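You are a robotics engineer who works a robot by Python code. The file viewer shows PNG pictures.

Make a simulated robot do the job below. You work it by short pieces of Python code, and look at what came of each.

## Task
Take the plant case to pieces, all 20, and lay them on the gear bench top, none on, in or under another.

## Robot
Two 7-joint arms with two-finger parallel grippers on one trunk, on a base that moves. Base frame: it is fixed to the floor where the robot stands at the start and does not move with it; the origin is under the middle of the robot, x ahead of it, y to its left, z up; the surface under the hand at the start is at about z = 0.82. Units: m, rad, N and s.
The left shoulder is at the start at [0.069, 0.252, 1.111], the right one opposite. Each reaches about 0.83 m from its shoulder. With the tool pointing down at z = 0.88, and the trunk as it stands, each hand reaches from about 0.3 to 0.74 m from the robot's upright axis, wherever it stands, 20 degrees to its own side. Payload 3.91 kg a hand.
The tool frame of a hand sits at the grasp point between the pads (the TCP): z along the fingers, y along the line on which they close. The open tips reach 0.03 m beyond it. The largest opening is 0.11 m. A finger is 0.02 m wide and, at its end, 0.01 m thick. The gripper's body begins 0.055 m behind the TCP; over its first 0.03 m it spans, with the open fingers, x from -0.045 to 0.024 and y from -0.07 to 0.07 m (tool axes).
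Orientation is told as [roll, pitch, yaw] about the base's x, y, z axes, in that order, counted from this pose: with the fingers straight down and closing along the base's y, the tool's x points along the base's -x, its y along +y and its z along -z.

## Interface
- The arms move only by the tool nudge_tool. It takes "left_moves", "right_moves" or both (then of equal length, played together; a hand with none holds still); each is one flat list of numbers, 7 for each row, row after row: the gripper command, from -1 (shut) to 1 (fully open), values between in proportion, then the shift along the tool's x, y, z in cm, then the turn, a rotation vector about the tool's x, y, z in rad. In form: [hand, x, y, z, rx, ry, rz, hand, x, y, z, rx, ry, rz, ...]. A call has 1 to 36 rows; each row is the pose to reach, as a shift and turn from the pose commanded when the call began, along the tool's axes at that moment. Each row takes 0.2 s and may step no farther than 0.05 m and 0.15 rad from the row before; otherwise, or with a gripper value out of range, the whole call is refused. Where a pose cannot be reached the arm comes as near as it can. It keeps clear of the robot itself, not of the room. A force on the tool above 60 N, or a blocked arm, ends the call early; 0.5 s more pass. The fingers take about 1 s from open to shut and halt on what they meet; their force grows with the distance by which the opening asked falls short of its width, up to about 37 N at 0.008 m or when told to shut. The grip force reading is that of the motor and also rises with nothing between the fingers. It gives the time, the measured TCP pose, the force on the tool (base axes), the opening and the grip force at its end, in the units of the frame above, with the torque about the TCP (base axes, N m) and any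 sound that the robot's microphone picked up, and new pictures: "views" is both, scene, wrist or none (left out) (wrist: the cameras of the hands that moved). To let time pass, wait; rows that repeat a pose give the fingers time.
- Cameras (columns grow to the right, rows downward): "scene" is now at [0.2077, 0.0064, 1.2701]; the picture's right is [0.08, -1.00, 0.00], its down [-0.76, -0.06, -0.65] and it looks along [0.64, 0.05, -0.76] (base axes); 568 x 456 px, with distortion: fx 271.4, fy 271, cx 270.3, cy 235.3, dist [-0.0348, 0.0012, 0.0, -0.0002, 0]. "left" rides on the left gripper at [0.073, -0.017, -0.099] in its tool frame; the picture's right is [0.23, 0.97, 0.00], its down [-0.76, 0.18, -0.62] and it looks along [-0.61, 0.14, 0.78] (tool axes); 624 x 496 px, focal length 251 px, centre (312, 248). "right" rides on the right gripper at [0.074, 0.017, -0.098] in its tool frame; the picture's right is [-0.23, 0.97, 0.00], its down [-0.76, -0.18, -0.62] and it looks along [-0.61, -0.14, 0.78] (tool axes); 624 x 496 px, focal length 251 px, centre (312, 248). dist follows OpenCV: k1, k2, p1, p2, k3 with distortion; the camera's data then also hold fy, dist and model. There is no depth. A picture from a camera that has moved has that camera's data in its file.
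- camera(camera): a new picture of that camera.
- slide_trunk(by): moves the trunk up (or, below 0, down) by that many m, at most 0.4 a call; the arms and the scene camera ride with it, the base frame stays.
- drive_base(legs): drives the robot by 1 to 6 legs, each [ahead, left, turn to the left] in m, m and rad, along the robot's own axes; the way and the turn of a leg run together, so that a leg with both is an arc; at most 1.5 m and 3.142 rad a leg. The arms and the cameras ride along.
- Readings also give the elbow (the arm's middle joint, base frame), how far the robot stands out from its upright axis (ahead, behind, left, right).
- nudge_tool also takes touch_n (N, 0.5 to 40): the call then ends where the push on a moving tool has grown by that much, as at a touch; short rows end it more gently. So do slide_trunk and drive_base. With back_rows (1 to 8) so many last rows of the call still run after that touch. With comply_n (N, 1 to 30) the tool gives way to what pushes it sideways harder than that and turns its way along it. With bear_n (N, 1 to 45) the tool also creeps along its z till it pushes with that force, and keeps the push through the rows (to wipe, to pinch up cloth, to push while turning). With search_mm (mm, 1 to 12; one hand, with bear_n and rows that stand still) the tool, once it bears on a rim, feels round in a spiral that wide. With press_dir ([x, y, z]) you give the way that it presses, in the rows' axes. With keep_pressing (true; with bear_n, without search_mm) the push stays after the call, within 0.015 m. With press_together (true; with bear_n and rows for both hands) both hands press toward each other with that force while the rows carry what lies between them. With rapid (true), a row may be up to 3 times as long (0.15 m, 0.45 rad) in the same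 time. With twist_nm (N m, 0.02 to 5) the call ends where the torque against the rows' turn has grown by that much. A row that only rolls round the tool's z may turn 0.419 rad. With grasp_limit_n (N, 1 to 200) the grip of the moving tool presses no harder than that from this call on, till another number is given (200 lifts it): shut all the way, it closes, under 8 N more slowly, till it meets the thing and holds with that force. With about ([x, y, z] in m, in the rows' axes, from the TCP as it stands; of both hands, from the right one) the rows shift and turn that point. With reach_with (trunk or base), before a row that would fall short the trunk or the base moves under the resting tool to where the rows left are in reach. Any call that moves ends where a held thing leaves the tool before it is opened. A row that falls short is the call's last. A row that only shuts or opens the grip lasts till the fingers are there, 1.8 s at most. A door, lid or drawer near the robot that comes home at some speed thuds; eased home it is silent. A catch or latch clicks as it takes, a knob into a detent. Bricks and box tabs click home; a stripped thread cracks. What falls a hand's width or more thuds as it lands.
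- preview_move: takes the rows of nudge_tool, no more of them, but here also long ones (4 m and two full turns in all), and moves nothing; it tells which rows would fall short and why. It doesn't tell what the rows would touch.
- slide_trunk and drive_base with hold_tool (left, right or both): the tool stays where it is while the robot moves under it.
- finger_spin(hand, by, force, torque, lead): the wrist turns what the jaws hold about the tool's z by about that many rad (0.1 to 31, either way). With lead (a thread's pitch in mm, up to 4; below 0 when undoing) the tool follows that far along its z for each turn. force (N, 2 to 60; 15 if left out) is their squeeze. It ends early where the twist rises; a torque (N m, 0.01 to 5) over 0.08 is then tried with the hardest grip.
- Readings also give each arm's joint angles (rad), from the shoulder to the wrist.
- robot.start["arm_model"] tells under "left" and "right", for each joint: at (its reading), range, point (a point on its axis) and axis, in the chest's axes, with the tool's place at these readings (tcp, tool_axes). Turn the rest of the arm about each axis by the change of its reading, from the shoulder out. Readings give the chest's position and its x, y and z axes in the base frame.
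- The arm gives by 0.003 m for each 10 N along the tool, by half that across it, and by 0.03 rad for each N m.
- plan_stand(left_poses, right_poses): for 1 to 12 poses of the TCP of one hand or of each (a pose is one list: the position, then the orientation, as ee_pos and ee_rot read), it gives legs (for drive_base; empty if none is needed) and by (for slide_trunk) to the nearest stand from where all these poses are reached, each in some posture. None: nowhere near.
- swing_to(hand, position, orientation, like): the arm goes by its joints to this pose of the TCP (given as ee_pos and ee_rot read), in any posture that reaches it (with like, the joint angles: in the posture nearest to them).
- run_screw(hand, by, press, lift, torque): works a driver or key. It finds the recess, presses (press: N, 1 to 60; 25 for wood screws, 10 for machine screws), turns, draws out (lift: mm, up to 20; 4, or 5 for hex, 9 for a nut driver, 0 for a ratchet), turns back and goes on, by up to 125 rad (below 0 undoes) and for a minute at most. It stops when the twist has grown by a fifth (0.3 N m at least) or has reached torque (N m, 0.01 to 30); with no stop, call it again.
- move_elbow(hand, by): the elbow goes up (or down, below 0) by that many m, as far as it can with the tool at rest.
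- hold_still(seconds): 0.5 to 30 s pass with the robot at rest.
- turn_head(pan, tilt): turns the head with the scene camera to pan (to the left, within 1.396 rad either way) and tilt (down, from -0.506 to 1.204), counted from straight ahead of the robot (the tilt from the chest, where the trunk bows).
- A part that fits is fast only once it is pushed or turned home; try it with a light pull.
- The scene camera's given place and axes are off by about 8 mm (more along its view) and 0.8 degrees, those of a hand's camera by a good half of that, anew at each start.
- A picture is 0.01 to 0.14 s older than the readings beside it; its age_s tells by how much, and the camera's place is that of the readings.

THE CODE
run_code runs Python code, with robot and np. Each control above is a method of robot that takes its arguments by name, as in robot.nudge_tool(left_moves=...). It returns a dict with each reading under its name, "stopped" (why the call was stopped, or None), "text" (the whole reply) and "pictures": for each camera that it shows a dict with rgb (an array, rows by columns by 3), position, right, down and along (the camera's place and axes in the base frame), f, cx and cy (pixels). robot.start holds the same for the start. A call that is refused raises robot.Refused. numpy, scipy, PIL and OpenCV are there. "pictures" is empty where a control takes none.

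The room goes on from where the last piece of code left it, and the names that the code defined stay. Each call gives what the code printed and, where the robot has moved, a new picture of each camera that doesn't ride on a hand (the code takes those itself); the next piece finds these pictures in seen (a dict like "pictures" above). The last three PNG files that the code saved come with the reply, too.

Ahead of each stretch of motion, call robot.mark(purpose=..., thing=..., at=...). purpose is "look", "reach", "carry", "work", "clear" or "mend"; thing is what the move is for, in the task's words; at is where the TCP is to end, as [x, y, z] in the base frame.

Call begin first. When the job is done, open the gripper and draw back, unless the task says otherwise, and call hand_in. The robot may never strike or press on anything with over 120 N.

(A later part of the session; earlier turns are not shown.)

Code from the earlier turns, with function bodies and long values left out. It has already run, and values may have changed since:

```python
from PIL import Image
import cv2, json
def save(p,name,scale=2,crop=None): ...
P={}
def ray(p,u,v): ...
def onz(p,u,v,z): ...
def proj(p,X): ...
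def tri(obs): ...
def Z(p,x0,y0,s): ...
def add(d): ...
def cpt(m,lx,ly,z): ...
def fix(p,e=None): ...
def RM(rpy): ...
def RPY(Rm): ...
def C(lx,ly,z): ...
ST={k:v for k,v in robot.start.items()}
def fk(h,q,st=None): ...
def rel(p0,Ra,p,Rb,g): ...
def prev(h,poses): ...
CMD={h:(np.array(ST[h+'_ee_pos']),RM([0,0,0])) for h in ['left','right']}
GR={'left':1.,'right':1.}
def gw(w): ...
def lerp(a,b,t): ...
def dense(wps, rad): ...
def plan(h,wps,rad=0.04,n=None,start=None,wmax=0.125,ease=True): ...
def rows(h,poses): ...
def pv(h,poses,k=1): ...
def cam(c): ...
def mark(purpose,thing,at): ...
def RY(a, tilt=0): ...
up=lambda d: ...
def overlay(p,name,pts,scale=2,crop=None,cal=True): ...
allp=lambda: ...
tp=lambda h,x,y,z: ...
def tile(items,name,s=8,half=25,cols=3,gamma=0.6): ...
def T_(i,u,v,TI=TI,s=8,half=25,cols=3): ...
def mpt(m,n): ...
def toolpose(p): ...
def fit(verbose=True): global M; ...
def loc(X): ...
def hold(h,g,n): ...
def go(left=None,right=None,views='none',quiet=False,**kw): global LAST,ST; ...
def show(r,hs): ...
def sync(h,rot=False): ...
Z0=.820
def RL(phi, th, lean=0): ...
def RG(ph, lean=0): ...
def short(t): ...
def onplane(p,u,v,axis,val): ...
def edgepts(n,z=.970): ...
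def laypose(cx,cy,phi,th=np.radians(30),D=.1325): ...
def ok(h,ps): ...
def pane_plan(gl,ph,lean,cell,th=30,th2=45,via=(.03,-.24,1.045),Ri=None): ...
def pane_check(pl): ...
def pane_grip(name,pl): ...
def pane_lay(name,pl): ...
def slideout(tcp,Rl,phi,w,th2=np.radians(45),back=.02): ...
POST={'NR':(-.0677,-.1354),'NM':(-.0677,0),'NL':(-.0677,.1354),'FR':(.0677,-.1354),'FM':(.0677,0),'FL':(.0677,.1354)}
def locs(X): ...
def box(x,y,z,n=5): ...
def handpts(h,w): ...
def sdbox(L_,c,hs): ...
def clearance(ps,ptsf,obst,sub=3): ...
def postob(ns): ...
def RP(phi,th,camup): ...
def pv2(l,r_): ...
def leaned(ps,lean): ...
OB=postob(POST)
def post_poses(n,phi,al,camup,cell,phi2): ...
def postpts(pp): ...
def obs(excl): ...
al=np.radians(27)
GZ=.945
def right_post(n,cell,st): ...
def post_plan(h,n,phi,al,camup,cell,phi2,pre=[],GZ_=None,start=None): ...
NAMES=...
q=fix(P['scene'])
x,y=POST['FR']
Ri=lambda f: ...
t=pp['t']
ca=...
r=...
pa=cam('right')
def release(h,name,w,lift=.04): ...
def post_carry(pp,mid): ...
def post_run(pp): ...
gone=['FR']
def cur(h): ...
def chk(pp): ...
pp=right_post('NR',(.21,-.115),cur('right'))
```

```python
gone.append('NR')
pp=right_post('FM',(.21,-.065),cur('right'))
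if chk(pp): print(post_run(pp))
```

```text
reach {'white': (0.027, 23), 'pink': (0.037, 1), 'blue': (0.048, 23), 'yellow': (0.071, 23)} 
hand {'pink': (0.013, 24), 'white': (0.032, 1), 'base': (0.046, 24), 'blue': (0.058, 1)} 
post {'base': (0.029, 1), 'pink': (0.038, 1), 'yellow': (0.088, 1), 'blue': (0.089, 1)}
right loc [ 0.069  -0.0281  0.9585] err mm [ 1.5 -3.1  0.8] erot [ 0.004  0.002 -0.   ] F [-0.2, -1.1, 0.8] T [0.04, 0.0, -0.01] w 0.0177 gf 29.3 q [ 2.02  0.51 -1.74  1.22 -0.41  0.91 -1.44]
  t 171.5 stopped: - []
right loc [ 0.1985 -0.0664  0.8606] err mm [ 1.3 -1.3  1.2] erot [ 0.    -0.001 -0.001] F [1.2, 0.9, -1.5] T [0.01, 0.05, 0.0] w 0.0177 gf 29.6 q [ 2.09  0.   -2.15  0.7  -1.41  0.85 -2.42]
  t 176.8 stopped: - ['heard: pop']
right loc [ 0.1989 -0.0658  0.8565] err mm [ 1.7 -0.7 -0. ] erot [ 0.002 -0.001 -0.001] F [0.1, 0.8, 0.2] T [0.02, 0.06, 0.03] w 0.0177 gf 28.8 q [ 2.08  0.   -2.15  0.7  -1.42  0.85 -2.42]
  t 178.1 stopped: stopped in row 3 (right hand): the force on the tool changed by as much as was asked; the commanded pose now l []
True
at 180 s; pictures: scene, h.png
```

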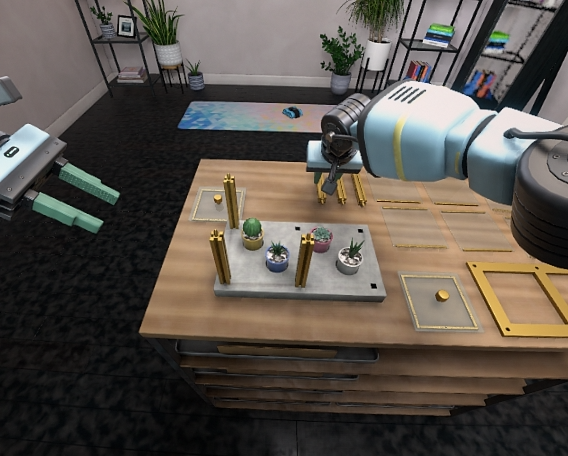

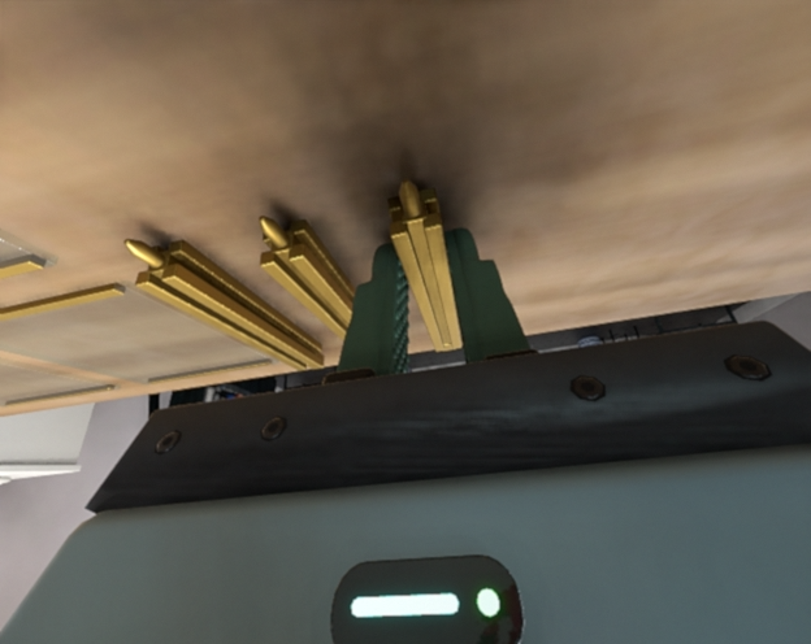

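```python
gone.append('FM')
pp=right_post('NM',(.208,-.015),cur('right'))
if chk(pp): print(post_run(pp))
```

```text
reach {'white': (0.025, 24), 'blue': (0.027, 24), 'pink': (0.037, 1), 'yellow': (0.081, 24)} 
hand {'pink': (0.011, 25), 'white': (0.03, 1), 'blue': (0.031, 1), 'base': (0.046, 25)} 
post {'blue': (0.021, 1), 'pink': (0.029, 2), 'white': (0.041, 3), 'base': (0.06, 1)}
right loc [-0.0672 -0.0243  0.9589] err mm [0.5 0.7 1.2] erot [ 0.002  0.002 -0.003] F [0.5, -0.3, -0.4] T [-0.03, 0.0, 0.02] w 0.0176 gf 27.8 q [ 2.12  0.78 -1.9   1.87 -0.49  0.52 -1.32]
  t 185.6 stopped: - []
right loc [ 0.1967 -0.0162  0.8597] err mm [ 1.5 -1.2  0.3] erot [ 0.003  0.003 -0.006] F [0.6, 0.9, 0.2] T [0.0, 0.06, -0.02] w 0.0175 gf 27.7 q [ 2.04 -0.14 -2.15  0.53 -1.38  0.89 -2.44]
  t 191.1 stopped: - ['heard: pop']
right loc [ 0.1971 -0.017   0.8542] err mm [ 1.9 -1.9 -0. ] erot [ 0.004 -0.001 -0.005] F [1.1, -0.4, -0.5] T [0.0, -0.02, 0.04] w 0.0175 gf 27.6 q [ 2.02 -0.15 -2.14  0.5  -1.38  0.88 -2.46]
  t 192.4 stopped: stopped in row 3 (right hand): the force on the tool changed by as much as was asked; the commanded pose now l []
True
at 194 s; pictures: scene, h.png
```

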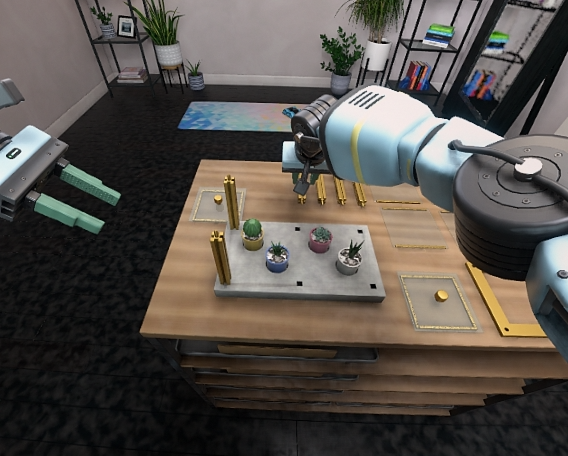

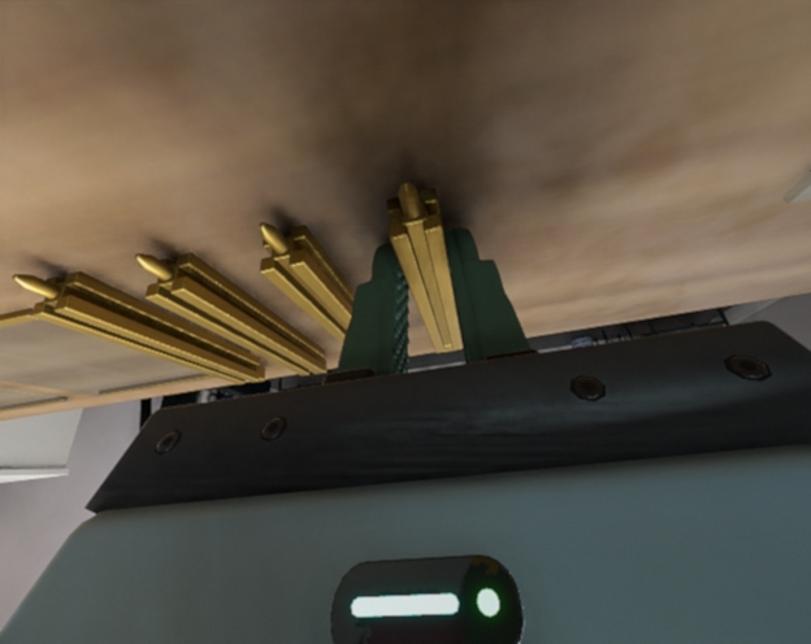

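```python
gone.append('NM')
for i,ly in enumerate((-.165,-.115,-.065,-.015)): OB['lp%d'%i]=((.253,ly,.83),(.081,.01,.01))
POTL={'white':(-.025,-.0922),'pink':(.0245,-.0423),'blue':(-.025,.0424),'yellow':(.0245,.0925)}
def pot_plan(h,n,Rg,dest,Rl=None,pre=[],lift=.03,mid=[]):
    Rl=Rg if Rl is None else Rl
    g=C(*POTL[n],.854)-Rg[:,2]*.03; t=C(dest[0],dest[1],.854-.016)-Rl[:,2]*.03
    reach=plan(h,pre+[(g+up(.085),Rg,gw(.066)),(g+up(.03),None,None,.03),(g,None,gw(.062),.015)],rad=[.04]*len(pre)+[.025,0])
    carry=plan(h,[(g+up(.012),None,None,.008),(g+up(lift),None,None,.02)]+mid+[(t+up(lift+.016),Rl,None,.03),(t+up(.008),None,None,.015)],rad=[0,.012]+[.03]*len(mid)+[.015],start=(g,Rg,-1))
    return dict(h=h,n=n,g=g,Rg=Rg,t=t,Rl=Rl,reach=reach,carry=carry,dest=dest)
def pot_chk(pp):
    h=pp['h']; ex=gone+[pp['n'],'bench']
    a=clearance([cur(h)]+pp['reach'],lambda w:handpts(h,w),obs(ex)); b=clearance([(p,Rm,gw(.045)) for p,Rm,_ in pp['carry']]+[(pp['t'],pp['Rl'],gw(.058))],lambda w:handpts(h,w),obs(ex))
    an=np.linspace(0,2*np.pi,12); W=np.array([C(POTL[pp['n']][0]+.023*np.cos(x),POTL[pp['n']][1]+.023*np.sin(x),z) for x in an for z in (.835,.855,.877)])
    c=clearance(pp['carry'][2:],lambda w:(W-pp['g'])@pp['Rg'],obs(ex))
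    print('reach',a,'\nhand',b,'\npot',c); return min(list(d.values())[0][0] for d in (a,b,c))>.005
def pot_run(pp):
    h=pp['h']; name=pp['n']+' plant pot'
    if not ok(h,pp['reach']+pp['carry']+[(pp['t']-up(.006),pp['Rl'],-1)]): return False
    mark('reach',name,pp['g'])
    r=go(**{h:pp['reach']+[(pp['g'],pp['Rg'],-1)]},grasp_limit_n=15)
    save(cam(h),'g.png',1.3)
    if r['bad'] or not .036<r[h+'_width']<.05 or np.linalg.norm(r[h+'_ft_force'])>7: return False
    mark('carry',name,pp['t'])
    r=go(**{h:pp['carry']})
    if r['bad'] or not .036<r[h+'_width']<.05: return False
    r=go(**{h:plan(h,[(pp['t']-up(.009),None,None,.003)],ease=False)},touch_n=2.5)
    save(cam(h),'h.png',1.3)
    if r['stopped'] is None: return False
    gone.append(pp['n']); OB[pp['n']+'2']=(tuple(pp['dest'])+(.86,),(.023,.023,.042))
    return not release(h,name,.058,lift=.07)['bad']
Rg=RP(0,np.radians(78),-1)
pp=pot_plan('right','pink',Rg,(.129,-.06),pre=[(CMD['right'][0]+[-.03,-.005,.07],)])
if pot_chk(pp): print(pot_run(pp))
```

```text
reach {'white': (0.001, 10), 'base': (0.008, 10), 'blue': (0.012, 10), 'lp3': (0.029, 1)} 
hand {'white': (0.004, 1), 'base': (0.015, 1), 'blue': (0.021, 1), 'lp1': (0.033, 9)} 
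pot {'lp2': (0.02, 5), 'base': (0.02, 6), 'white': (0.028, 1), 'lp3': (0.033, 6)}
at 194 s; pictures: none, as the robot has not moved
```

```python
for ph,th in [(.15,86),(.1,84),(0,88)]:
    Rg=RP(ph,np.radians(th),-1)
    pp=pot_plan('right','pink',Rg,(.129,-.06),pre=[(CMD['right'][0]+[-.035,-.005,.07],)])
    if pot_chk(pp) and ok('right',pp['reach']+pp['carry']):
        print(ph,th,pot_run(pp)); break
```

```text
reach {'base': (0.009, 10), 'blue': (0.014, 8), 'white': (0.015, 10), 'lp3': (0.028, 1)} 
hand {'white': (0.015, 1), 'base': (0.016, 1), 'blue': (0.024, 1), 'lp1': (0.028, 9)} 
pot {'lp2': (0.02, 5), 'base': (0.02, 6), 'white': (0.028, 1), 'lp3': (0.033, 6)}
right loc [ 0.0239 -0.0437  0.8814] err mm [ 1.6 -1.1 -2.5] erot [ 0.002  0.003 -0.003] F [-0.3, 0.4, -0.6] T [0.0, 0.0, 0.01] w 0.0436 gf 13.2 q [ 2.32  0.21 -2.14  1.42 -1.26  1.08 -2.27]
  t 197.6 stopped: - []
right loc [ 0.1277 -0.0628  0.875 ] err mm [ 0.9 -2.5 -0.9] erot [ 0.002  0.003 -0.001] F [0.1, 0.0, -0.9] T [0.04, -0.01, 0.02] w 0.0436 gf 13.0 q [ 2.13  0.02 -2.09  0.72 -1.15  1.24 -2.72]
  t 199.9 stopped: - []
right loc [ 0.1276 -0.0617  0.8649] err mm [ 0.8 -1.4 -0. ] erot [ 0.002  0.003 -0.003] F [0.3, 0.3, -1.0] T [0.02, -0.03, 0.02] w 0.0436 gf 13.0 q [ 2.11  0.01 -2.09  0.7  -1.16  1.23 -2.72]
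  t 201.5 stopped: stopped in row 6 (right hand): the force on the tool changed by as much as was asked; the commanded pose now l []
0.15 86 True
at 203 s; pictures: scene, g.png, h.png
```

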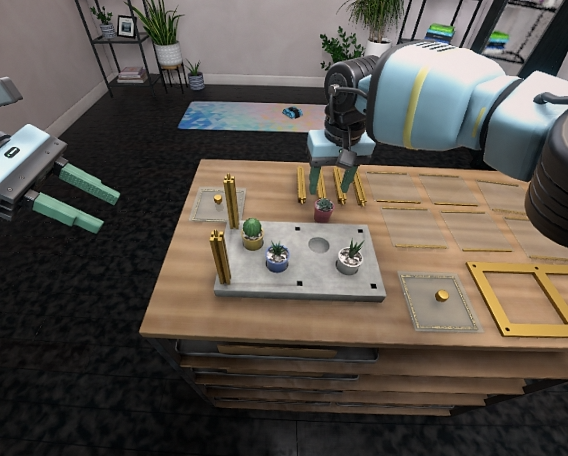

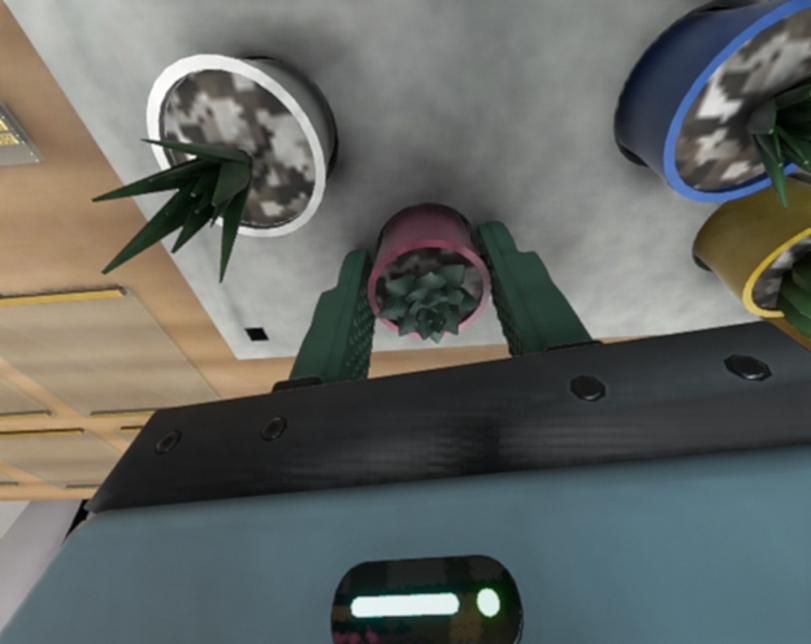

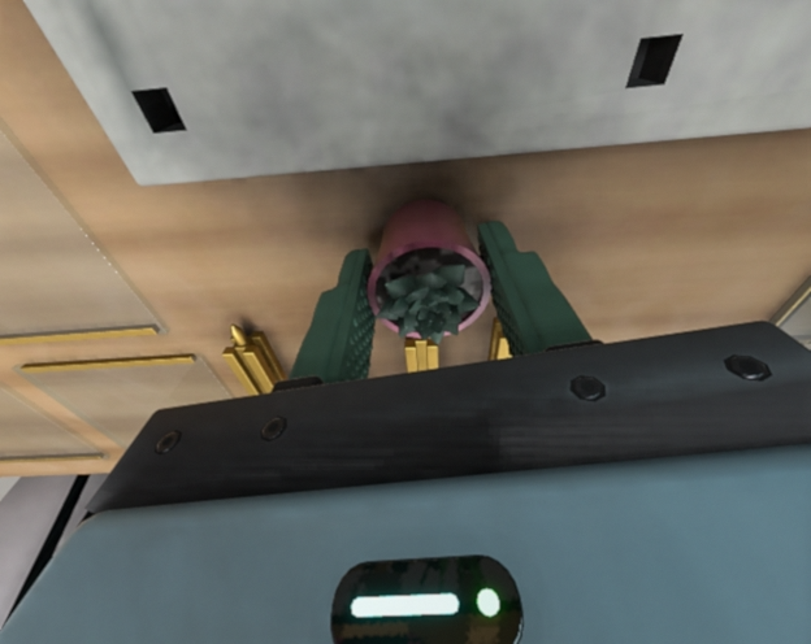

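```python
def pot_plan(h,n,Rg,dest,Rl=None,pre=[],lift=.028,mid=[]):
    Rl=Rg if Rl is None else Rl
    g=C(*POTL[n],.855)-Rg[:,2]*.03; t=C(dest[0],dest[1],.855-.018)-Rl[:,2]*.03
    reach=plan(h,pre+[(g+up(.09),Rg,gw(.066)),(g+up(.03),None,None,.03),(g,None,gw(.062),.015)],rad=[.04]*len(pre)+[.025,0])
    carry=plan(h,[(g+up(.008),None,None,.008),(g+up(lift),None,None,.02)]+mid+[(t+up(lift+.018),Rl,None,.03),(t+up(.006),None,None,.015)],rad=[0,.012]+[.03]*len(mid)+[.015],start=(g,Rg,-1))
    return dict(h=h,n=n,g=g,Rg=Rg,t=t,Rl=Rl,reach=reach,carry=carry,dest=dest)
OB['pink2']=((.128,-.061,.85),(.023,.023,.03))
pp=pot_plan('right','white',RP(0,np.radians(86),-1),(.129,-.148),pre=[(CMD['right'][0]+[-.04,-.01,.04],)])
if pot_chk(pp): print(pot_run(pp))
```

```text
reach {'base': (0.01, 9), 'pink2': (0.028, 1), 'blue': (0.056, 9), 'lp1': (0.076, 1)} 
hand {'pink2': (0.016, 11), 'base': (0.018, 1), 'lp0': (0.033, 11), 'lp1': (0.033, 11)} 
pot {'base': (0.019, 5), 'lp0': (0.021, 7), 'lp1': (0.026, 8), 'pink2': (0.029, 4)}
right loc [-0.0271 -0.0938  0.886 ] err mm [ 0.1 -1.6  1.1] erot [-0.002  0.004 -0.002] F [-0.9, 0.0, 0.0] T [-0.02, -0.02, -0.01] w 0.0439 gf 12.8 q [ 2.44  0.38 -2.22  1.72 -1.33  1.02 -2.01]
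  t 206.7 stopped: - []
right loc [ 0.128  -0.1499  0.8736] err mm [ 1.2 -1.8  0.7] erot [-0.002  0.004 -0.002] F [-0.7, 0.1, -1.1] T [0.01, 0.02, 0.0] w 0.0439 gf 13.0 q [ 2.14  0.22 -2.09  0.85 -1.2   1.21 -2.63]
  t 209.2 stopped: - []
right loc [ 0.1266 -0.1481  0.8702] err mm [-0.3 -0.1 -0. ] erot [-0.002  0.001 -0.002] F [0.3, 0.9, 0.0] T [-0.01, 0.01, 0.04] w 0.0439 gf 12.8 q [ 2.13  0.21 -2.09  0.85 -1.2   1.21 -2.63]
  t 210.4 stopped: stopped in row 4 (right hand): the force on the tool changed by as much as was asked; the commanded pose now l []
True
at 212 s; pictures: scene, g.png, h.png
```

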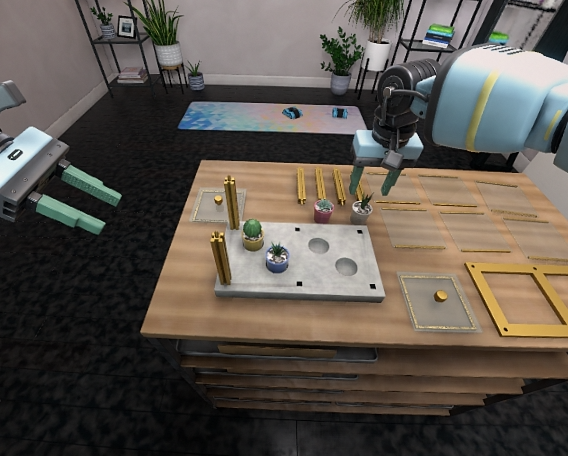

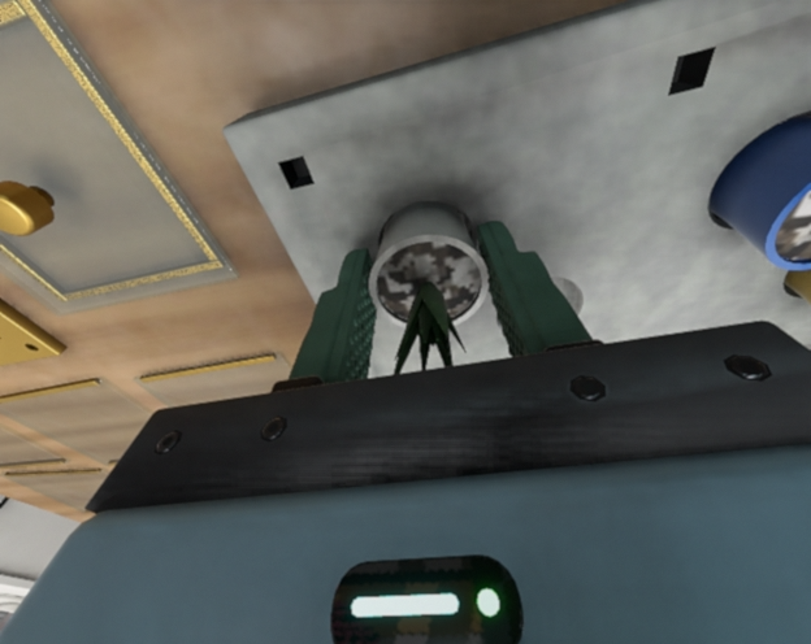

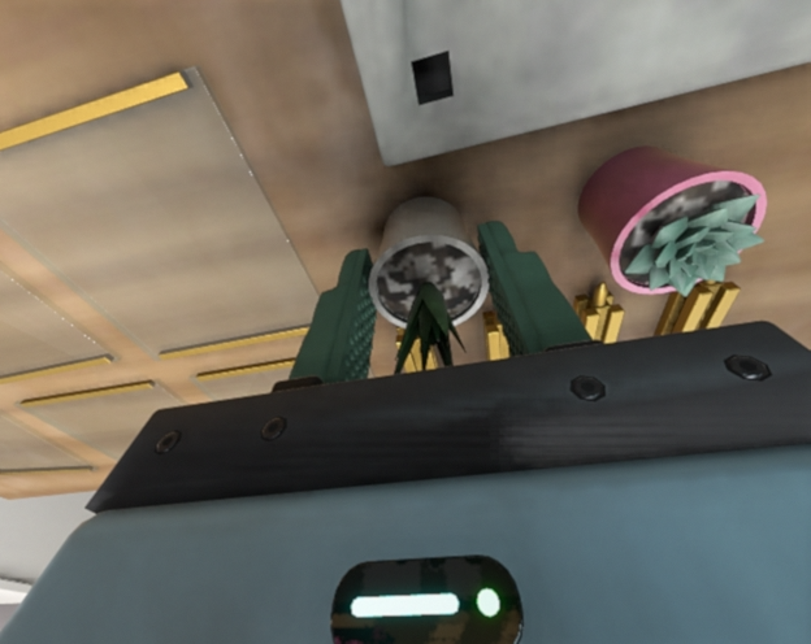

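```python
pl_=cam('left'); print(loc(toolpose(pl_)[0]),loc(ST['left_ee_pos']),loc(CMD['left'][0]))
CMD['left']=(CMD['left'][0]+up(.0038),CMD['left'][1])
def left_post(n,cell,pre):
    pp=post_plan('left',n,-np.pi/2,al,1,cell,0,pre=pre)
    Ri=lambda f:lerp((pp['g'],pp['Rg'],0),(pp['t'],pp['Rl'],0),f)[1]
    mid=[(C(POST[n][0]*.5-.05,cell[1]+.01,1.0),Ri(.45))]
    pp['carry']=post_carry(pp,mid); return pp
pp=left_post('NL',(-.075,.243),[])
rp=plan('right',[(CMD['right'][0]+[-.02,-.02,.06],None,1.0),(C(-.13,-.36,1.16),RY(-.4))])
print(pv('right',rp))
if chk(pp) and ok('left',pp['reach']+pp['carry']) and ok('right',rp):
    mark('clear','white plant pot',rp[-1][0])
    r=go(right=rp)
    print(post_run(pp))
```

```text
[-0.0672  0.3011  1.0341] [-0.0679  0.3007  1.0347] [-0.0677  0.3     1.03  ]
every row is in reach
reach {'yellow': (0.047, 7), 'blue': (0.072, 7), 'FL': (0.085, 6), 'base': (0.092, 7)} 
hand {'yellow': (0.057, 1), 'base': (0.058, 23), 'blue': (0.074, 1), 'FL': (0.087, 1)} 
post {'base': (0.031, 1), 'yellow': (0.068, 1), 'blue': (0.09, 1), 'FL': (0.092, 16)}
right loc [-0.128  -0.3603  1.1579] err mm [ 2.  -0.2 -2.1] erot [-0.     0.002  0.004] F [0.4, 0.1, -0.5] T [0.02, -0.01, -0.01] w 0.1098 gf 0.1 q [ 2.79  1.14 -1.82  1.78 -1.18  1.93 -2.13]
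  t 215.1 stopped: - []
left loc [-0.067   0.1603  0.9585] err mm [ 0.7 -0.   0.8] erot [0.001 0.002 0.001] F [-0.9, -0.6, 0.3] T [0.03, 0.02, -0.01] w 0.0176 gf 29.6 q [ 1.8   1.06 -1.51  1.98 -0.82  0.68 -1.1 ]
  t 217.7 stopped: - []
left loc [-0.0871  0.2452  0.8597] err mm [0.5 2.2 0.3] erot [ 0.003 -0.003  0.001] F [0.3, -0.5, -1.5] T [0.06, 0.04, 0.04] w 0.0176 gf 29.3 q [ 1.99  0.94 -1.86  2.34 -2.32  1.34 -1.55]
  t 223.0 stopped: - ['heard: pop']
left loc [-0.0853  0.2441  0.8554] err mm [ 2.3  1.2 -0. ] erot [ 0.003 -0.004  0.001] F [-1.1, -0.2, 0.7] T [0.0, -0.04, 0.0] w 0.0176 gf 29.3 q [ 1.98  0.94 -1.86  2.33 -2.34  1.34 -1.55]
  t 224.2 stopped: stopped in row 3 (left hand): the force on the tool changed by as much as was asked; the commanded pose now li []
True
at 226 s; pictures: scene, h.png
```

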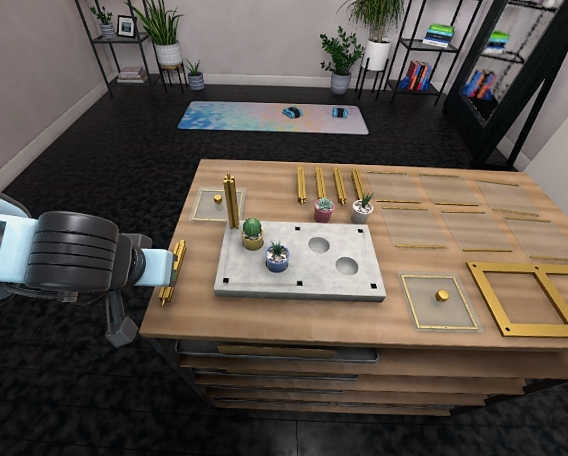

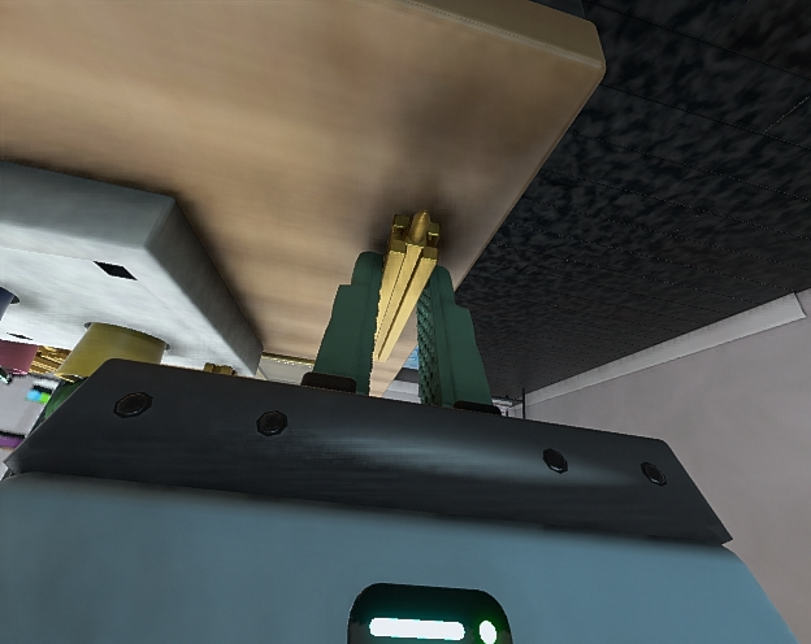

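```python
gone.append('NL'); OB['lp4']=((-.031,.244,.83),(.081,.01,.01))
pp=left_post('FL',(-.075,.194),[(CMD['left'][0]+[.02,.005,.06],None,gw(.04))])
if chk(pp): print(post_run(pp))
```

```text
reach {'yellow': (0.027, 22), 'lp4': (0.03, 1), 'base': (0.066, 1), 'blue': (0.082, 22)} 
hand {'base': (0.01, 24), 'lp4': (0.011, 24), 'yellow': (0.031, 1), 'blue': (0.074, 24)} 
post {'base': (0.026, 1), 'lp4': (0.03, 19), 'yellow': (0.032, 1), 'knobL': (0.093, 1)}
left loc [0.0684 0.1639 0.9567] err mm [ 0.5  3.6 -1. ] erot [ 0.001  0.    -0.002] F [-0.1, 1.0, 0.6] T [0.02, -0.01, 0.01] w 0.0174 gf 29.0 q [ 1.79  0.76 -1.4   1.36 -0.72  0.98 -1.3 ]
  t 231.5 stopped: - []
left loc [-0.0879  0.1947  0.8579] err mm [-0.2  0.7 -1.5] erot [-0.001  0.003  0.003] F [0.6, 0.4, -0.5] T [0.0, 0.06, 0.02] w 0.0174 gf 29.1 q [ 2.05  0.75 -1.92  2.29 -2.29  1.37 -1.4 ]
  t 236.9 stopped: - ['heard: pop']
left loc [-0.0871  0.1946  0.8568] err mm [ 0.6  0.7 -0. ] erot [-0.001  0.003  0.003] F [0.1, 0.5, 0.2] T [-0.01, 0.03, 0.01] w 0.0174 gf 29.2 q [ 2.05  0.75 -1.92  2.29 -2.29  1.36 -1.4 ]
  t 237.9 stopped: stopped in row 2 (left hand): the force on the tool changed by as much as was asked; the commanded pose now li []
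True
at 239 s; pictures: scene, h.png
```

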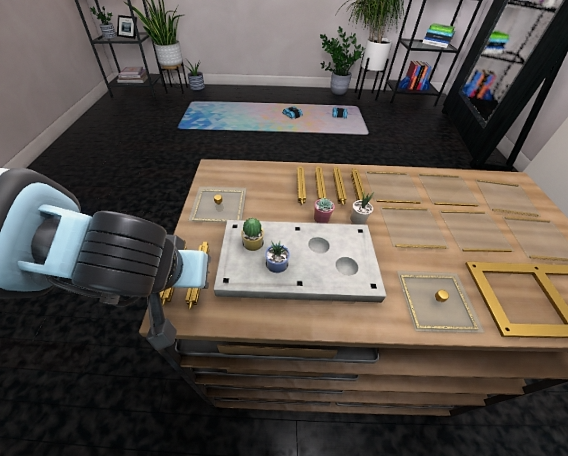

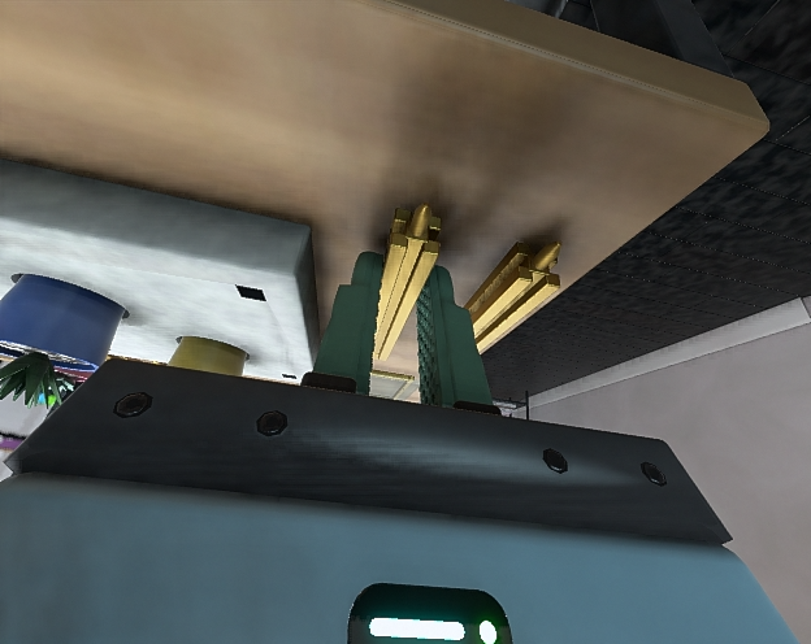

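```python
gone.append('FL'); OB['lp5']=((-.031,.195,.83),(.081,.01,.01)); OB['lidL']=((.162,.189,.823),(.061,.061,.004))
def pot_run(pp,wr=.056):
    h=pp['h']; name=pp['n']+' plant pot'
    if not ok(h,pp['reach']+pp['carry']+[(pp['t']-up(.006),pp['Rl'],-1)]): return False
    mark('reach',name,pp['g'])
    r=go(**{h:pp['reach']+[(pp['g'],pp['Rg'],-1)]},grasp_limit_n=15)
    save(cam(h),'g.png',1.3)
    if r['bad'] or not .036<r[h+'_width']<.05 or np.linalg.norm(r[h+'_ft_force'])>7: return False
    mark('carry',name,pp['t'])
    r=go(**{h:pp['carry']})
    if r['bad'] or not .036<r[h+'_width']<.05: return False
    r=go(**{h:plan(h,[(pp['t']-up(.009),None,None,.003)],ease=False)},touch_n=2.5)
    save(cam(h),'h.png',1.3)
    if r['stopped'] is None: return False
    gone.append(pp['n']); OB[pp['n']+'2']=(tuple(pp['dest'])+(.86,),(.023,.023,.042))
    return not release(h,name,wr,lift=.07)['bad']
pp=pot_plan('left','yellow',RP(.15,np.radians(85),-1),(.129,.093),pre=[(CMD['left'][0]+[.015,-.01,.075],None,gw(.05))])
if pot_chk(pp): print(pot_run(pp))
```

```text
reach {'base': (0.01, 10), 'blue': (0.014, 10), 'lp5': (0.031, 1), 'lp4': (0.034, 1)} 
hand {'lidL': (0.008, 9), 'blue': (0.014, 1), 'base': (0.018, 1), 'knobL': (0.043, 9)} 
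pot {'lidL': (0.012, 6), 'base': (0.019, 3), 'blue': (0.038, 1), 'knobL': (0.066, 4)}
left loc [0.0217 0.0936 0.8859] err mm [-0.3  1.4  1. ] erot [ 0.004 -0.004 -0.002] F [-0.9, 0.3, 0.4] T [0.0, 0.01, -0.02] w 0.0434 gf 14.4 q [ 2.05  0.33 -1.72  1.48 -1.65  1.4  -1.78]
  t 243.1 stopped: - []
left loc [0.1261 0.0924 0.8735] err mm [-0.4 -0.2  0.6] erot [ 0.004 -0.004 -0.002] F [0.6, -0.4, -0.4] T [-0.02, -0.04, 0.04] w 0.0437 gf 14.3 q [ 2.    0.1  -1.69  0.83 -1.61  1.39 -2.2 ]
  t 245.3 stopped: - []
left loc [0.1274 0.0922 0.8692] err mm [ 1.  -0.3 -0. ] erot [ 0.004 -0.004 -0.002] F [0.3, 0.0, -0.7] T [0.03, 0.0, 0.0] w 0.0437 gf 14.0 q [ 1.99  0.09 -1.69  0.82 -1.61  1.38 -2.2 ]
  t 246.5 stopped: stopped in row 3 (left hand): the force on the tool changed by as much as was asked; the commanded pose now li []
True
at 248 s; pictures: scene, g.png, h.png
```

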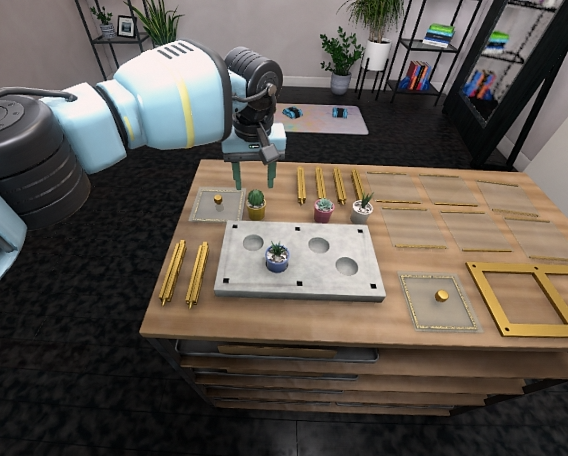

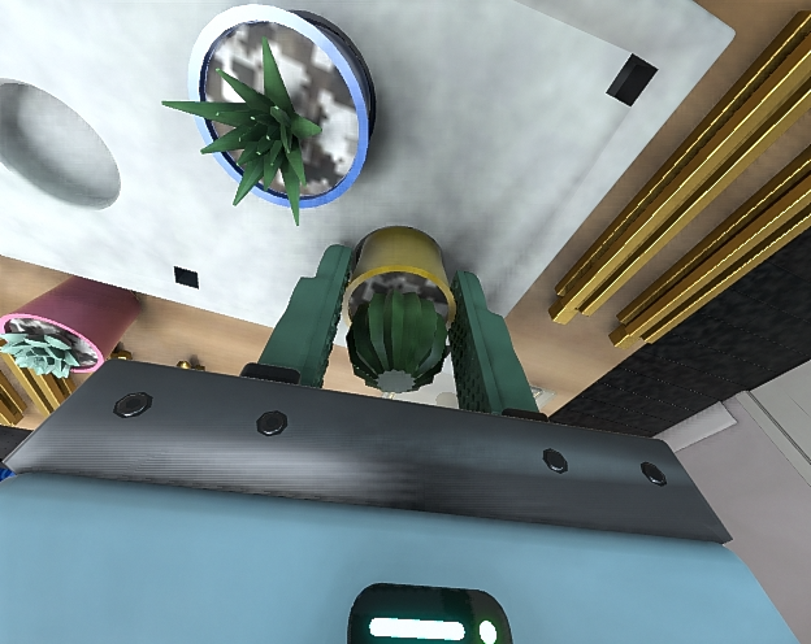

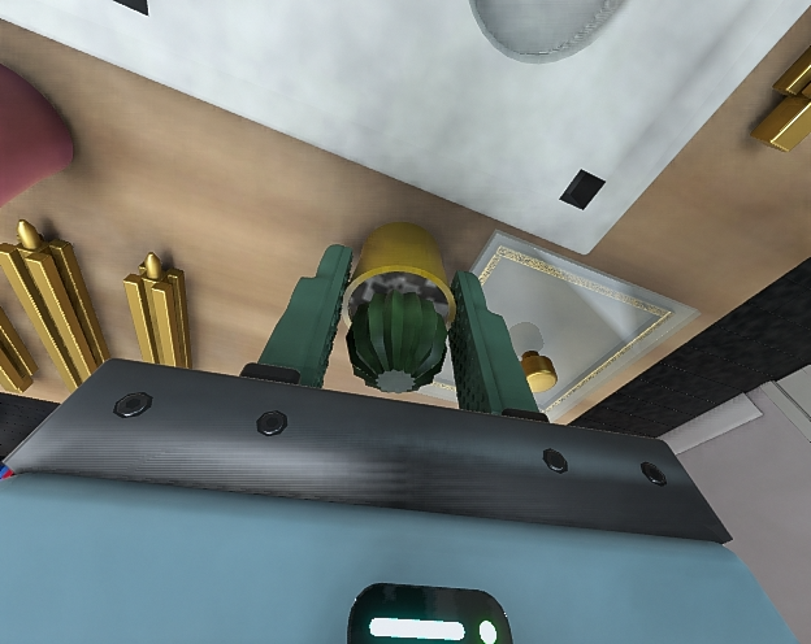

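```python
OB['yellow2']=((.129,.0925,.859),(.022,.022,.039))
for ph,th in [(.3,82),(.3,76),(.15,78),(0,78)]:
    pp=pot_plan('left','blue',RP(ph,np.radians(th),-1),(.129,.014),pre=[(CMD['left'][0]+[-.04,-.01,.04],)],mid=[])
    if pot_chk(pp) and ok('left',pp['reach']+pp['carry']+[(pp['t']+up(.07),pp['Rl'],0)]):
        print(ph,th,pot_run(pp,.055)); break
```

```text
reach {'base': (0.01, 10), 'yellow2': (0.014, 1), 'knobL': (0.085, 1), 'lidL': (0.085, 1)} 
hand {'pink2': (0.001, 11), 'yellow2': (0.008, 11), 'base': (0.017, 1), 'lp3': (0.022, 11)} 
pot {'base': (0.019, 5), 'lp3': (0.025, 8), 'yellow2': (0.029, 4), 'pink2': (0.029, 6)}
reach {'base': (0.009, 10), 'yellow2': (0.014, 1), 'knobL': (0.085, 1), 'lidL': (0.085, 1)} 
hand {'pink2': (0.0, 11), 'yellow2': (0.008, 11), 'base': (0.015, 11), 'lp3': (0.022, 11)} 
pot {'base': (0.019, 5), 'lp3': (0.025, 8), 'yellow2': (0.029, 4), 'pink2': (0.029, 6)}
reach {'base': (0.009, 10), 'yellow2': (0.014, 1), 'knobL': (0.085, 1), 'lidL': (0.085, 1)} 
hand {'pink2': (0.002, 11), 'yellow2': (0.008, 11), 'base': (0.017, 1), 'lp3': (0.027, 11)} 
pot {'base': (0.019, 5), 'lp3': (0.025, 8), 'yellow2': (0.029, 4), 'pink2': (0.029, 6)}
reach {'base': (0.009, 10), 'yellow2': (0.014, 1), 'knobL': (0.085, 1), 'lidL': (0.085, 1)} 
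hand {'pink2': (0.004, 11), 'yellow2': (0.008, 11), 'base': (0.017, 1), 'lp3': (0.033, 10)} 
pot {'base': (0.019, 5), 'lp3': (0.025, 8), 'yellow2': (0.029, 4), 'pink2': (0.029, 6)}
at 248 s; pictures: none, as the robot has not moved
```

```python
Rg=RP(0,np.radians(80),-1); h='left'
g=C(*POTL['blue'],.860)-Rg[:,2]*.03; t=C(.129,.0165,.860-.018)-Rg[:,2]*.03
reach=plan(h,[(CMD['left'][0]+[-.04,-.01,.04],),(g+up(.085),Rg,gw(.066)),(g+up(.03),None,None,.03),(g,None,gw(.062),.015)],rad=[.04,.025,0])
carry=plan(h,[(g+up(.008),None,None,.008),(g+up(.028),None,None,.02),(C(.04,.0165,0)*[1,1,0]+up(g[2]+.028),None,None,.03),(t+up(.046),Rg,None,.03),(t+up(.006),None,None,.015)],rad=[0,.012,.03,.015],start=(g,Rg,-1))
pp=dict(h=h,n='blue',g=g,Rg=Rg,t=t,Rl=Rg,reach=reach,carry=carry,dest=(.129,.0165))
pot_chk(pp)
F=locs(t+handpts('left',.054)@Rg.T)
for n,(c,top) in dict(pink=((.128,-.061),.875),yellow=((.129,.0925),.898)).items():
    s=F[F[:,2]<top]; print(n,np.min(np.hypot(s[:,0]-c[0],s[:,1]-c[1]))-.022)
if ok('left',reach+carry+[(t+up(.07),Rg,0)]): print(pot_run(pp,.054))
```

```text
reach {'yellow2': (0.014, 1), 'base': (0.014, 10), 'knobL': (0.085, 1), 'lidL': (0.085, 1)} 
hand {'pink2': (0.006, 11), 'yellow2': (0.006, 11), 'base': (0.022, 1), 'lp3': (0.033, 11)} 
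pot {'base': (0.019, 5), 'lp3': (0.025, 7), 'yellow2': (0.031, 5), 'pink2': (0.032, 8)}
pink 0.009571640138527383
yellow 0.0080002622004684
left loc [-0.0304  0.0423  0.891 ] err mm [-0.1 -0.1  1.5] erot [-0.001  0.     0.001] F [0.0, -1.0, 0.5] T [-0.01, -0.05, 0.0] w 0.044 gf 12.8 q [ 2.08  0.27 -1.73  1.67 -1.74  1.4  -1.66]
  t 251.9 stopped: - []
left loc [0.1234 0.0174 0.8766] err mm [-0.4  0.9 -0.9] erot [ 0.002  0.002 -0.002] F [-0.4, 0.1, -1.3] T [0.01, 0.0, 0.0] w 0.044 gf 13.1 q [ 2.   -0.08 -1.68  0.71 -1.66  1.34 -2.27]
  t 254.5 stopped: - []
left loc [0.1228 0.0171 0.8748] err mm [-1.   0.5 -0. ] erot [-0.001  0.001  0.   ] F [-0.4, -0.7, 1.1] T [-0.01, 0.01, -0.01] w 0.044 gf 13.1 q [ 1.99 -0.08 -1.68  0.71 -1.66  1.34 -2.28]
  t 255.7 stopped: stopped in row 3 (left hand): the force on the tool changed by as much as was asked; the commanded pose now li []
True
at 257 s; pictures: scene, g.png, h.png
```

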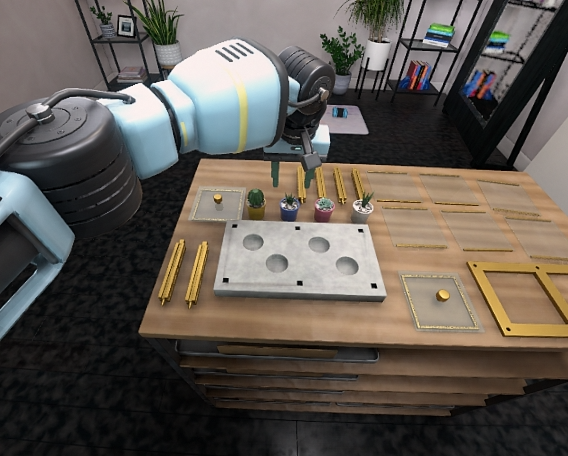

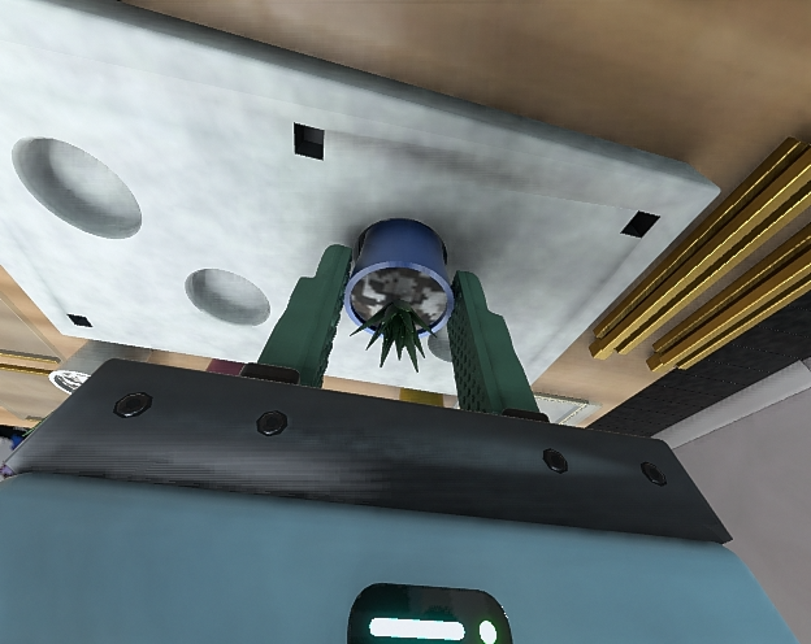

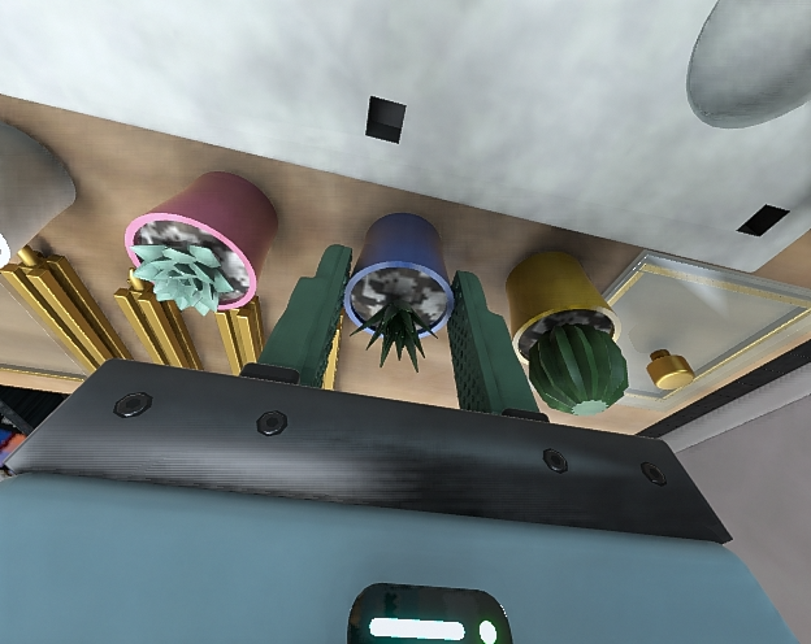

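```python
lp=plan('left',[(CMD['left'][0]+[-.03,.01,.06],None,gw(.08)),(C(-.12,.3,1.15),RY(.4),1.0)])
assert ok('left',lp)
mark('clear','blue plant pot',lp[-1][0])
r=go(left=lp)
sf=cam('scene'); save(sf,'s.png',3,(120,140,568,360))
rf=cam('right'); save(rf,'r.png',2,(0,0,624,340))
# top-down view of the bench from the scene picture
xs=np.linspace(.38,-.19,570); ys=np.linspace(.3,-.72,1020); X,Y=np.meshgrid(xs,ys,indexing='ij')
W=np.array([C(a,b,.823) for a,b in zip(X.ravel(),Y.ravel())]); uv=proj(fix(sf),W).astype(np.float32).reshape(570,1020,2)
Image.fromarray(cv2.remap(sf['rgb'],uv[...,0],uv[...,1],cv2.INTER_CUBIC)).resize((1377,770)).save('top.png')
```

```text
left loc [-0.12    0.3056  1.1491] err mm [-0.3  5.6 -0.9] erot [-0.004 -0.002  0.001] F [0.4, 0.2, 0.3] T [-0.01, 0.01, -0.01] w 0.1085 gf 0.0 q [ 2.55  0.99 -1.47  1.98 -1.1   1.91 -1.61]
  t 260.3 stopped: - []
at 260 s; pictures: scene, s.png, r.png, top.png
```

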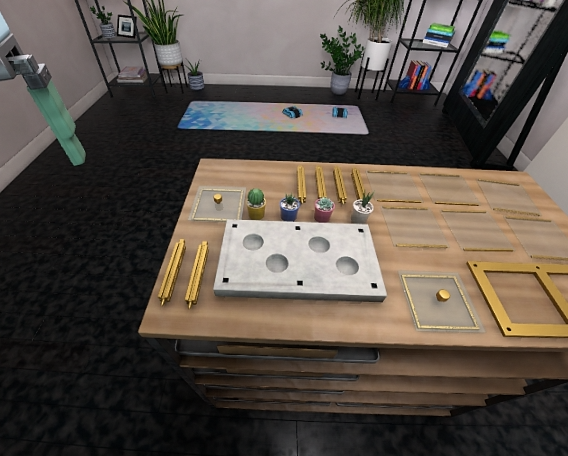

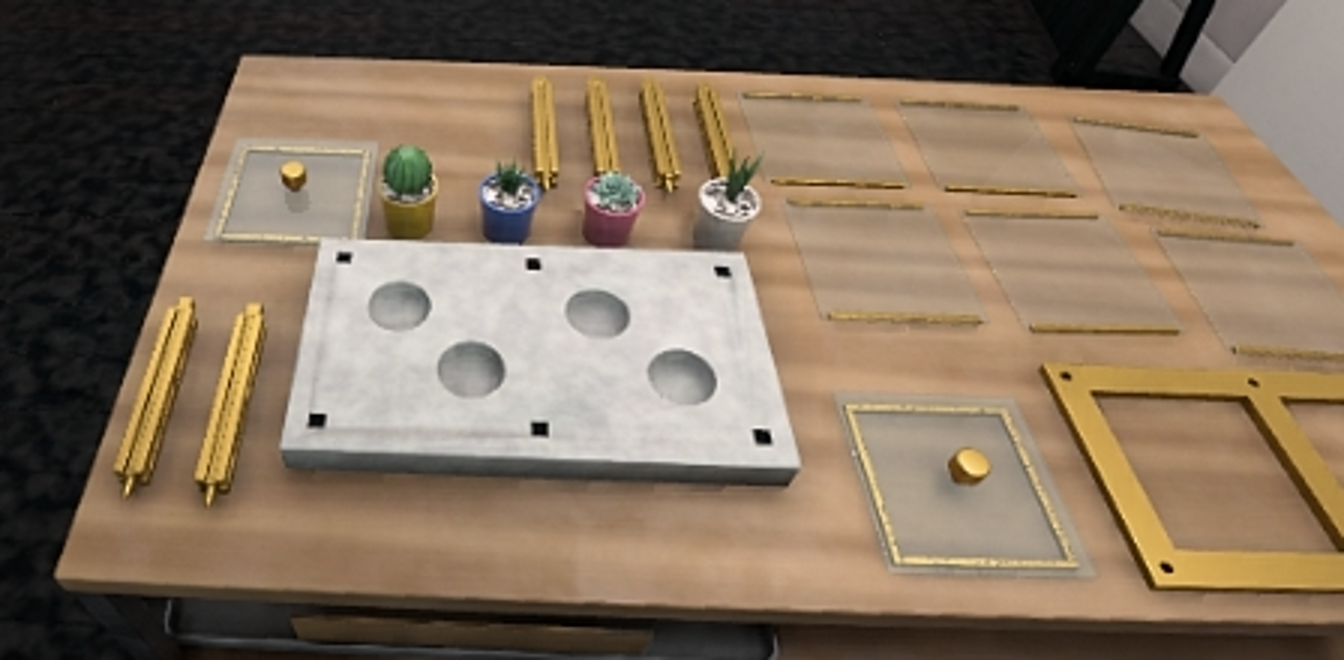

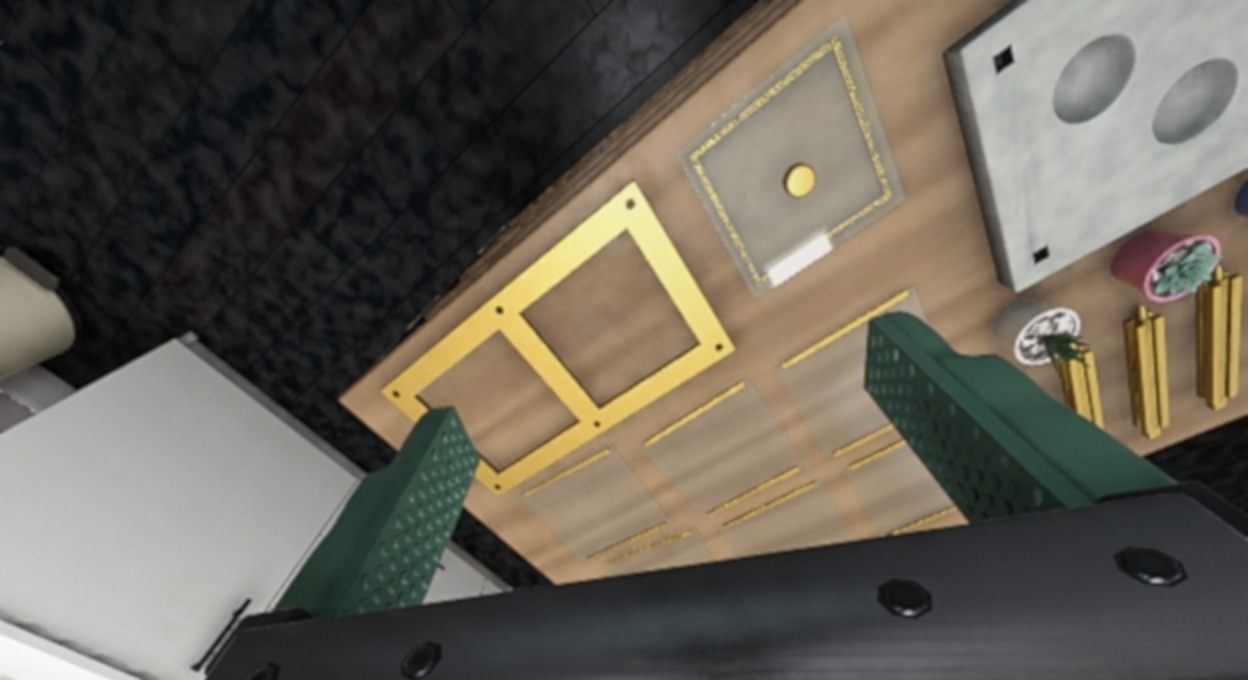

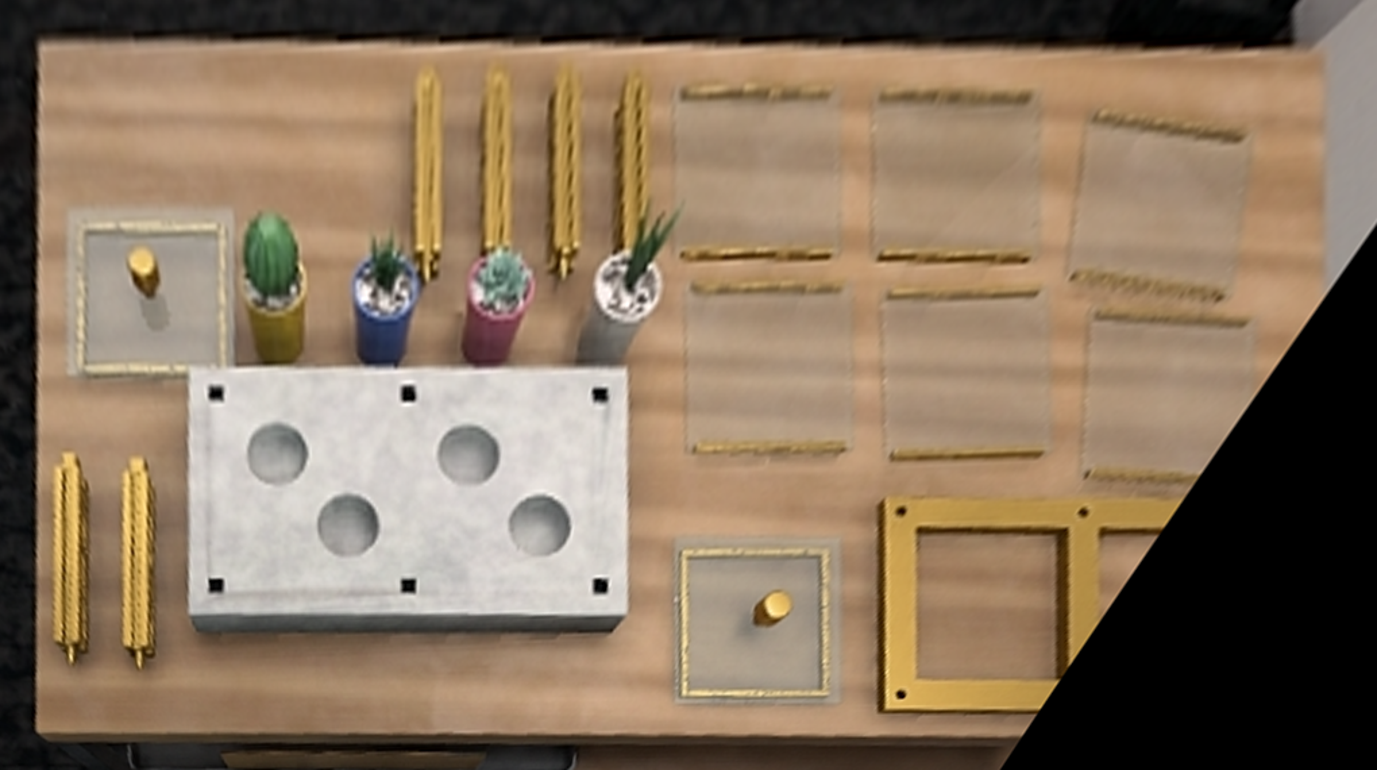

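Request:
hand_in()

```text
Handed in.
```

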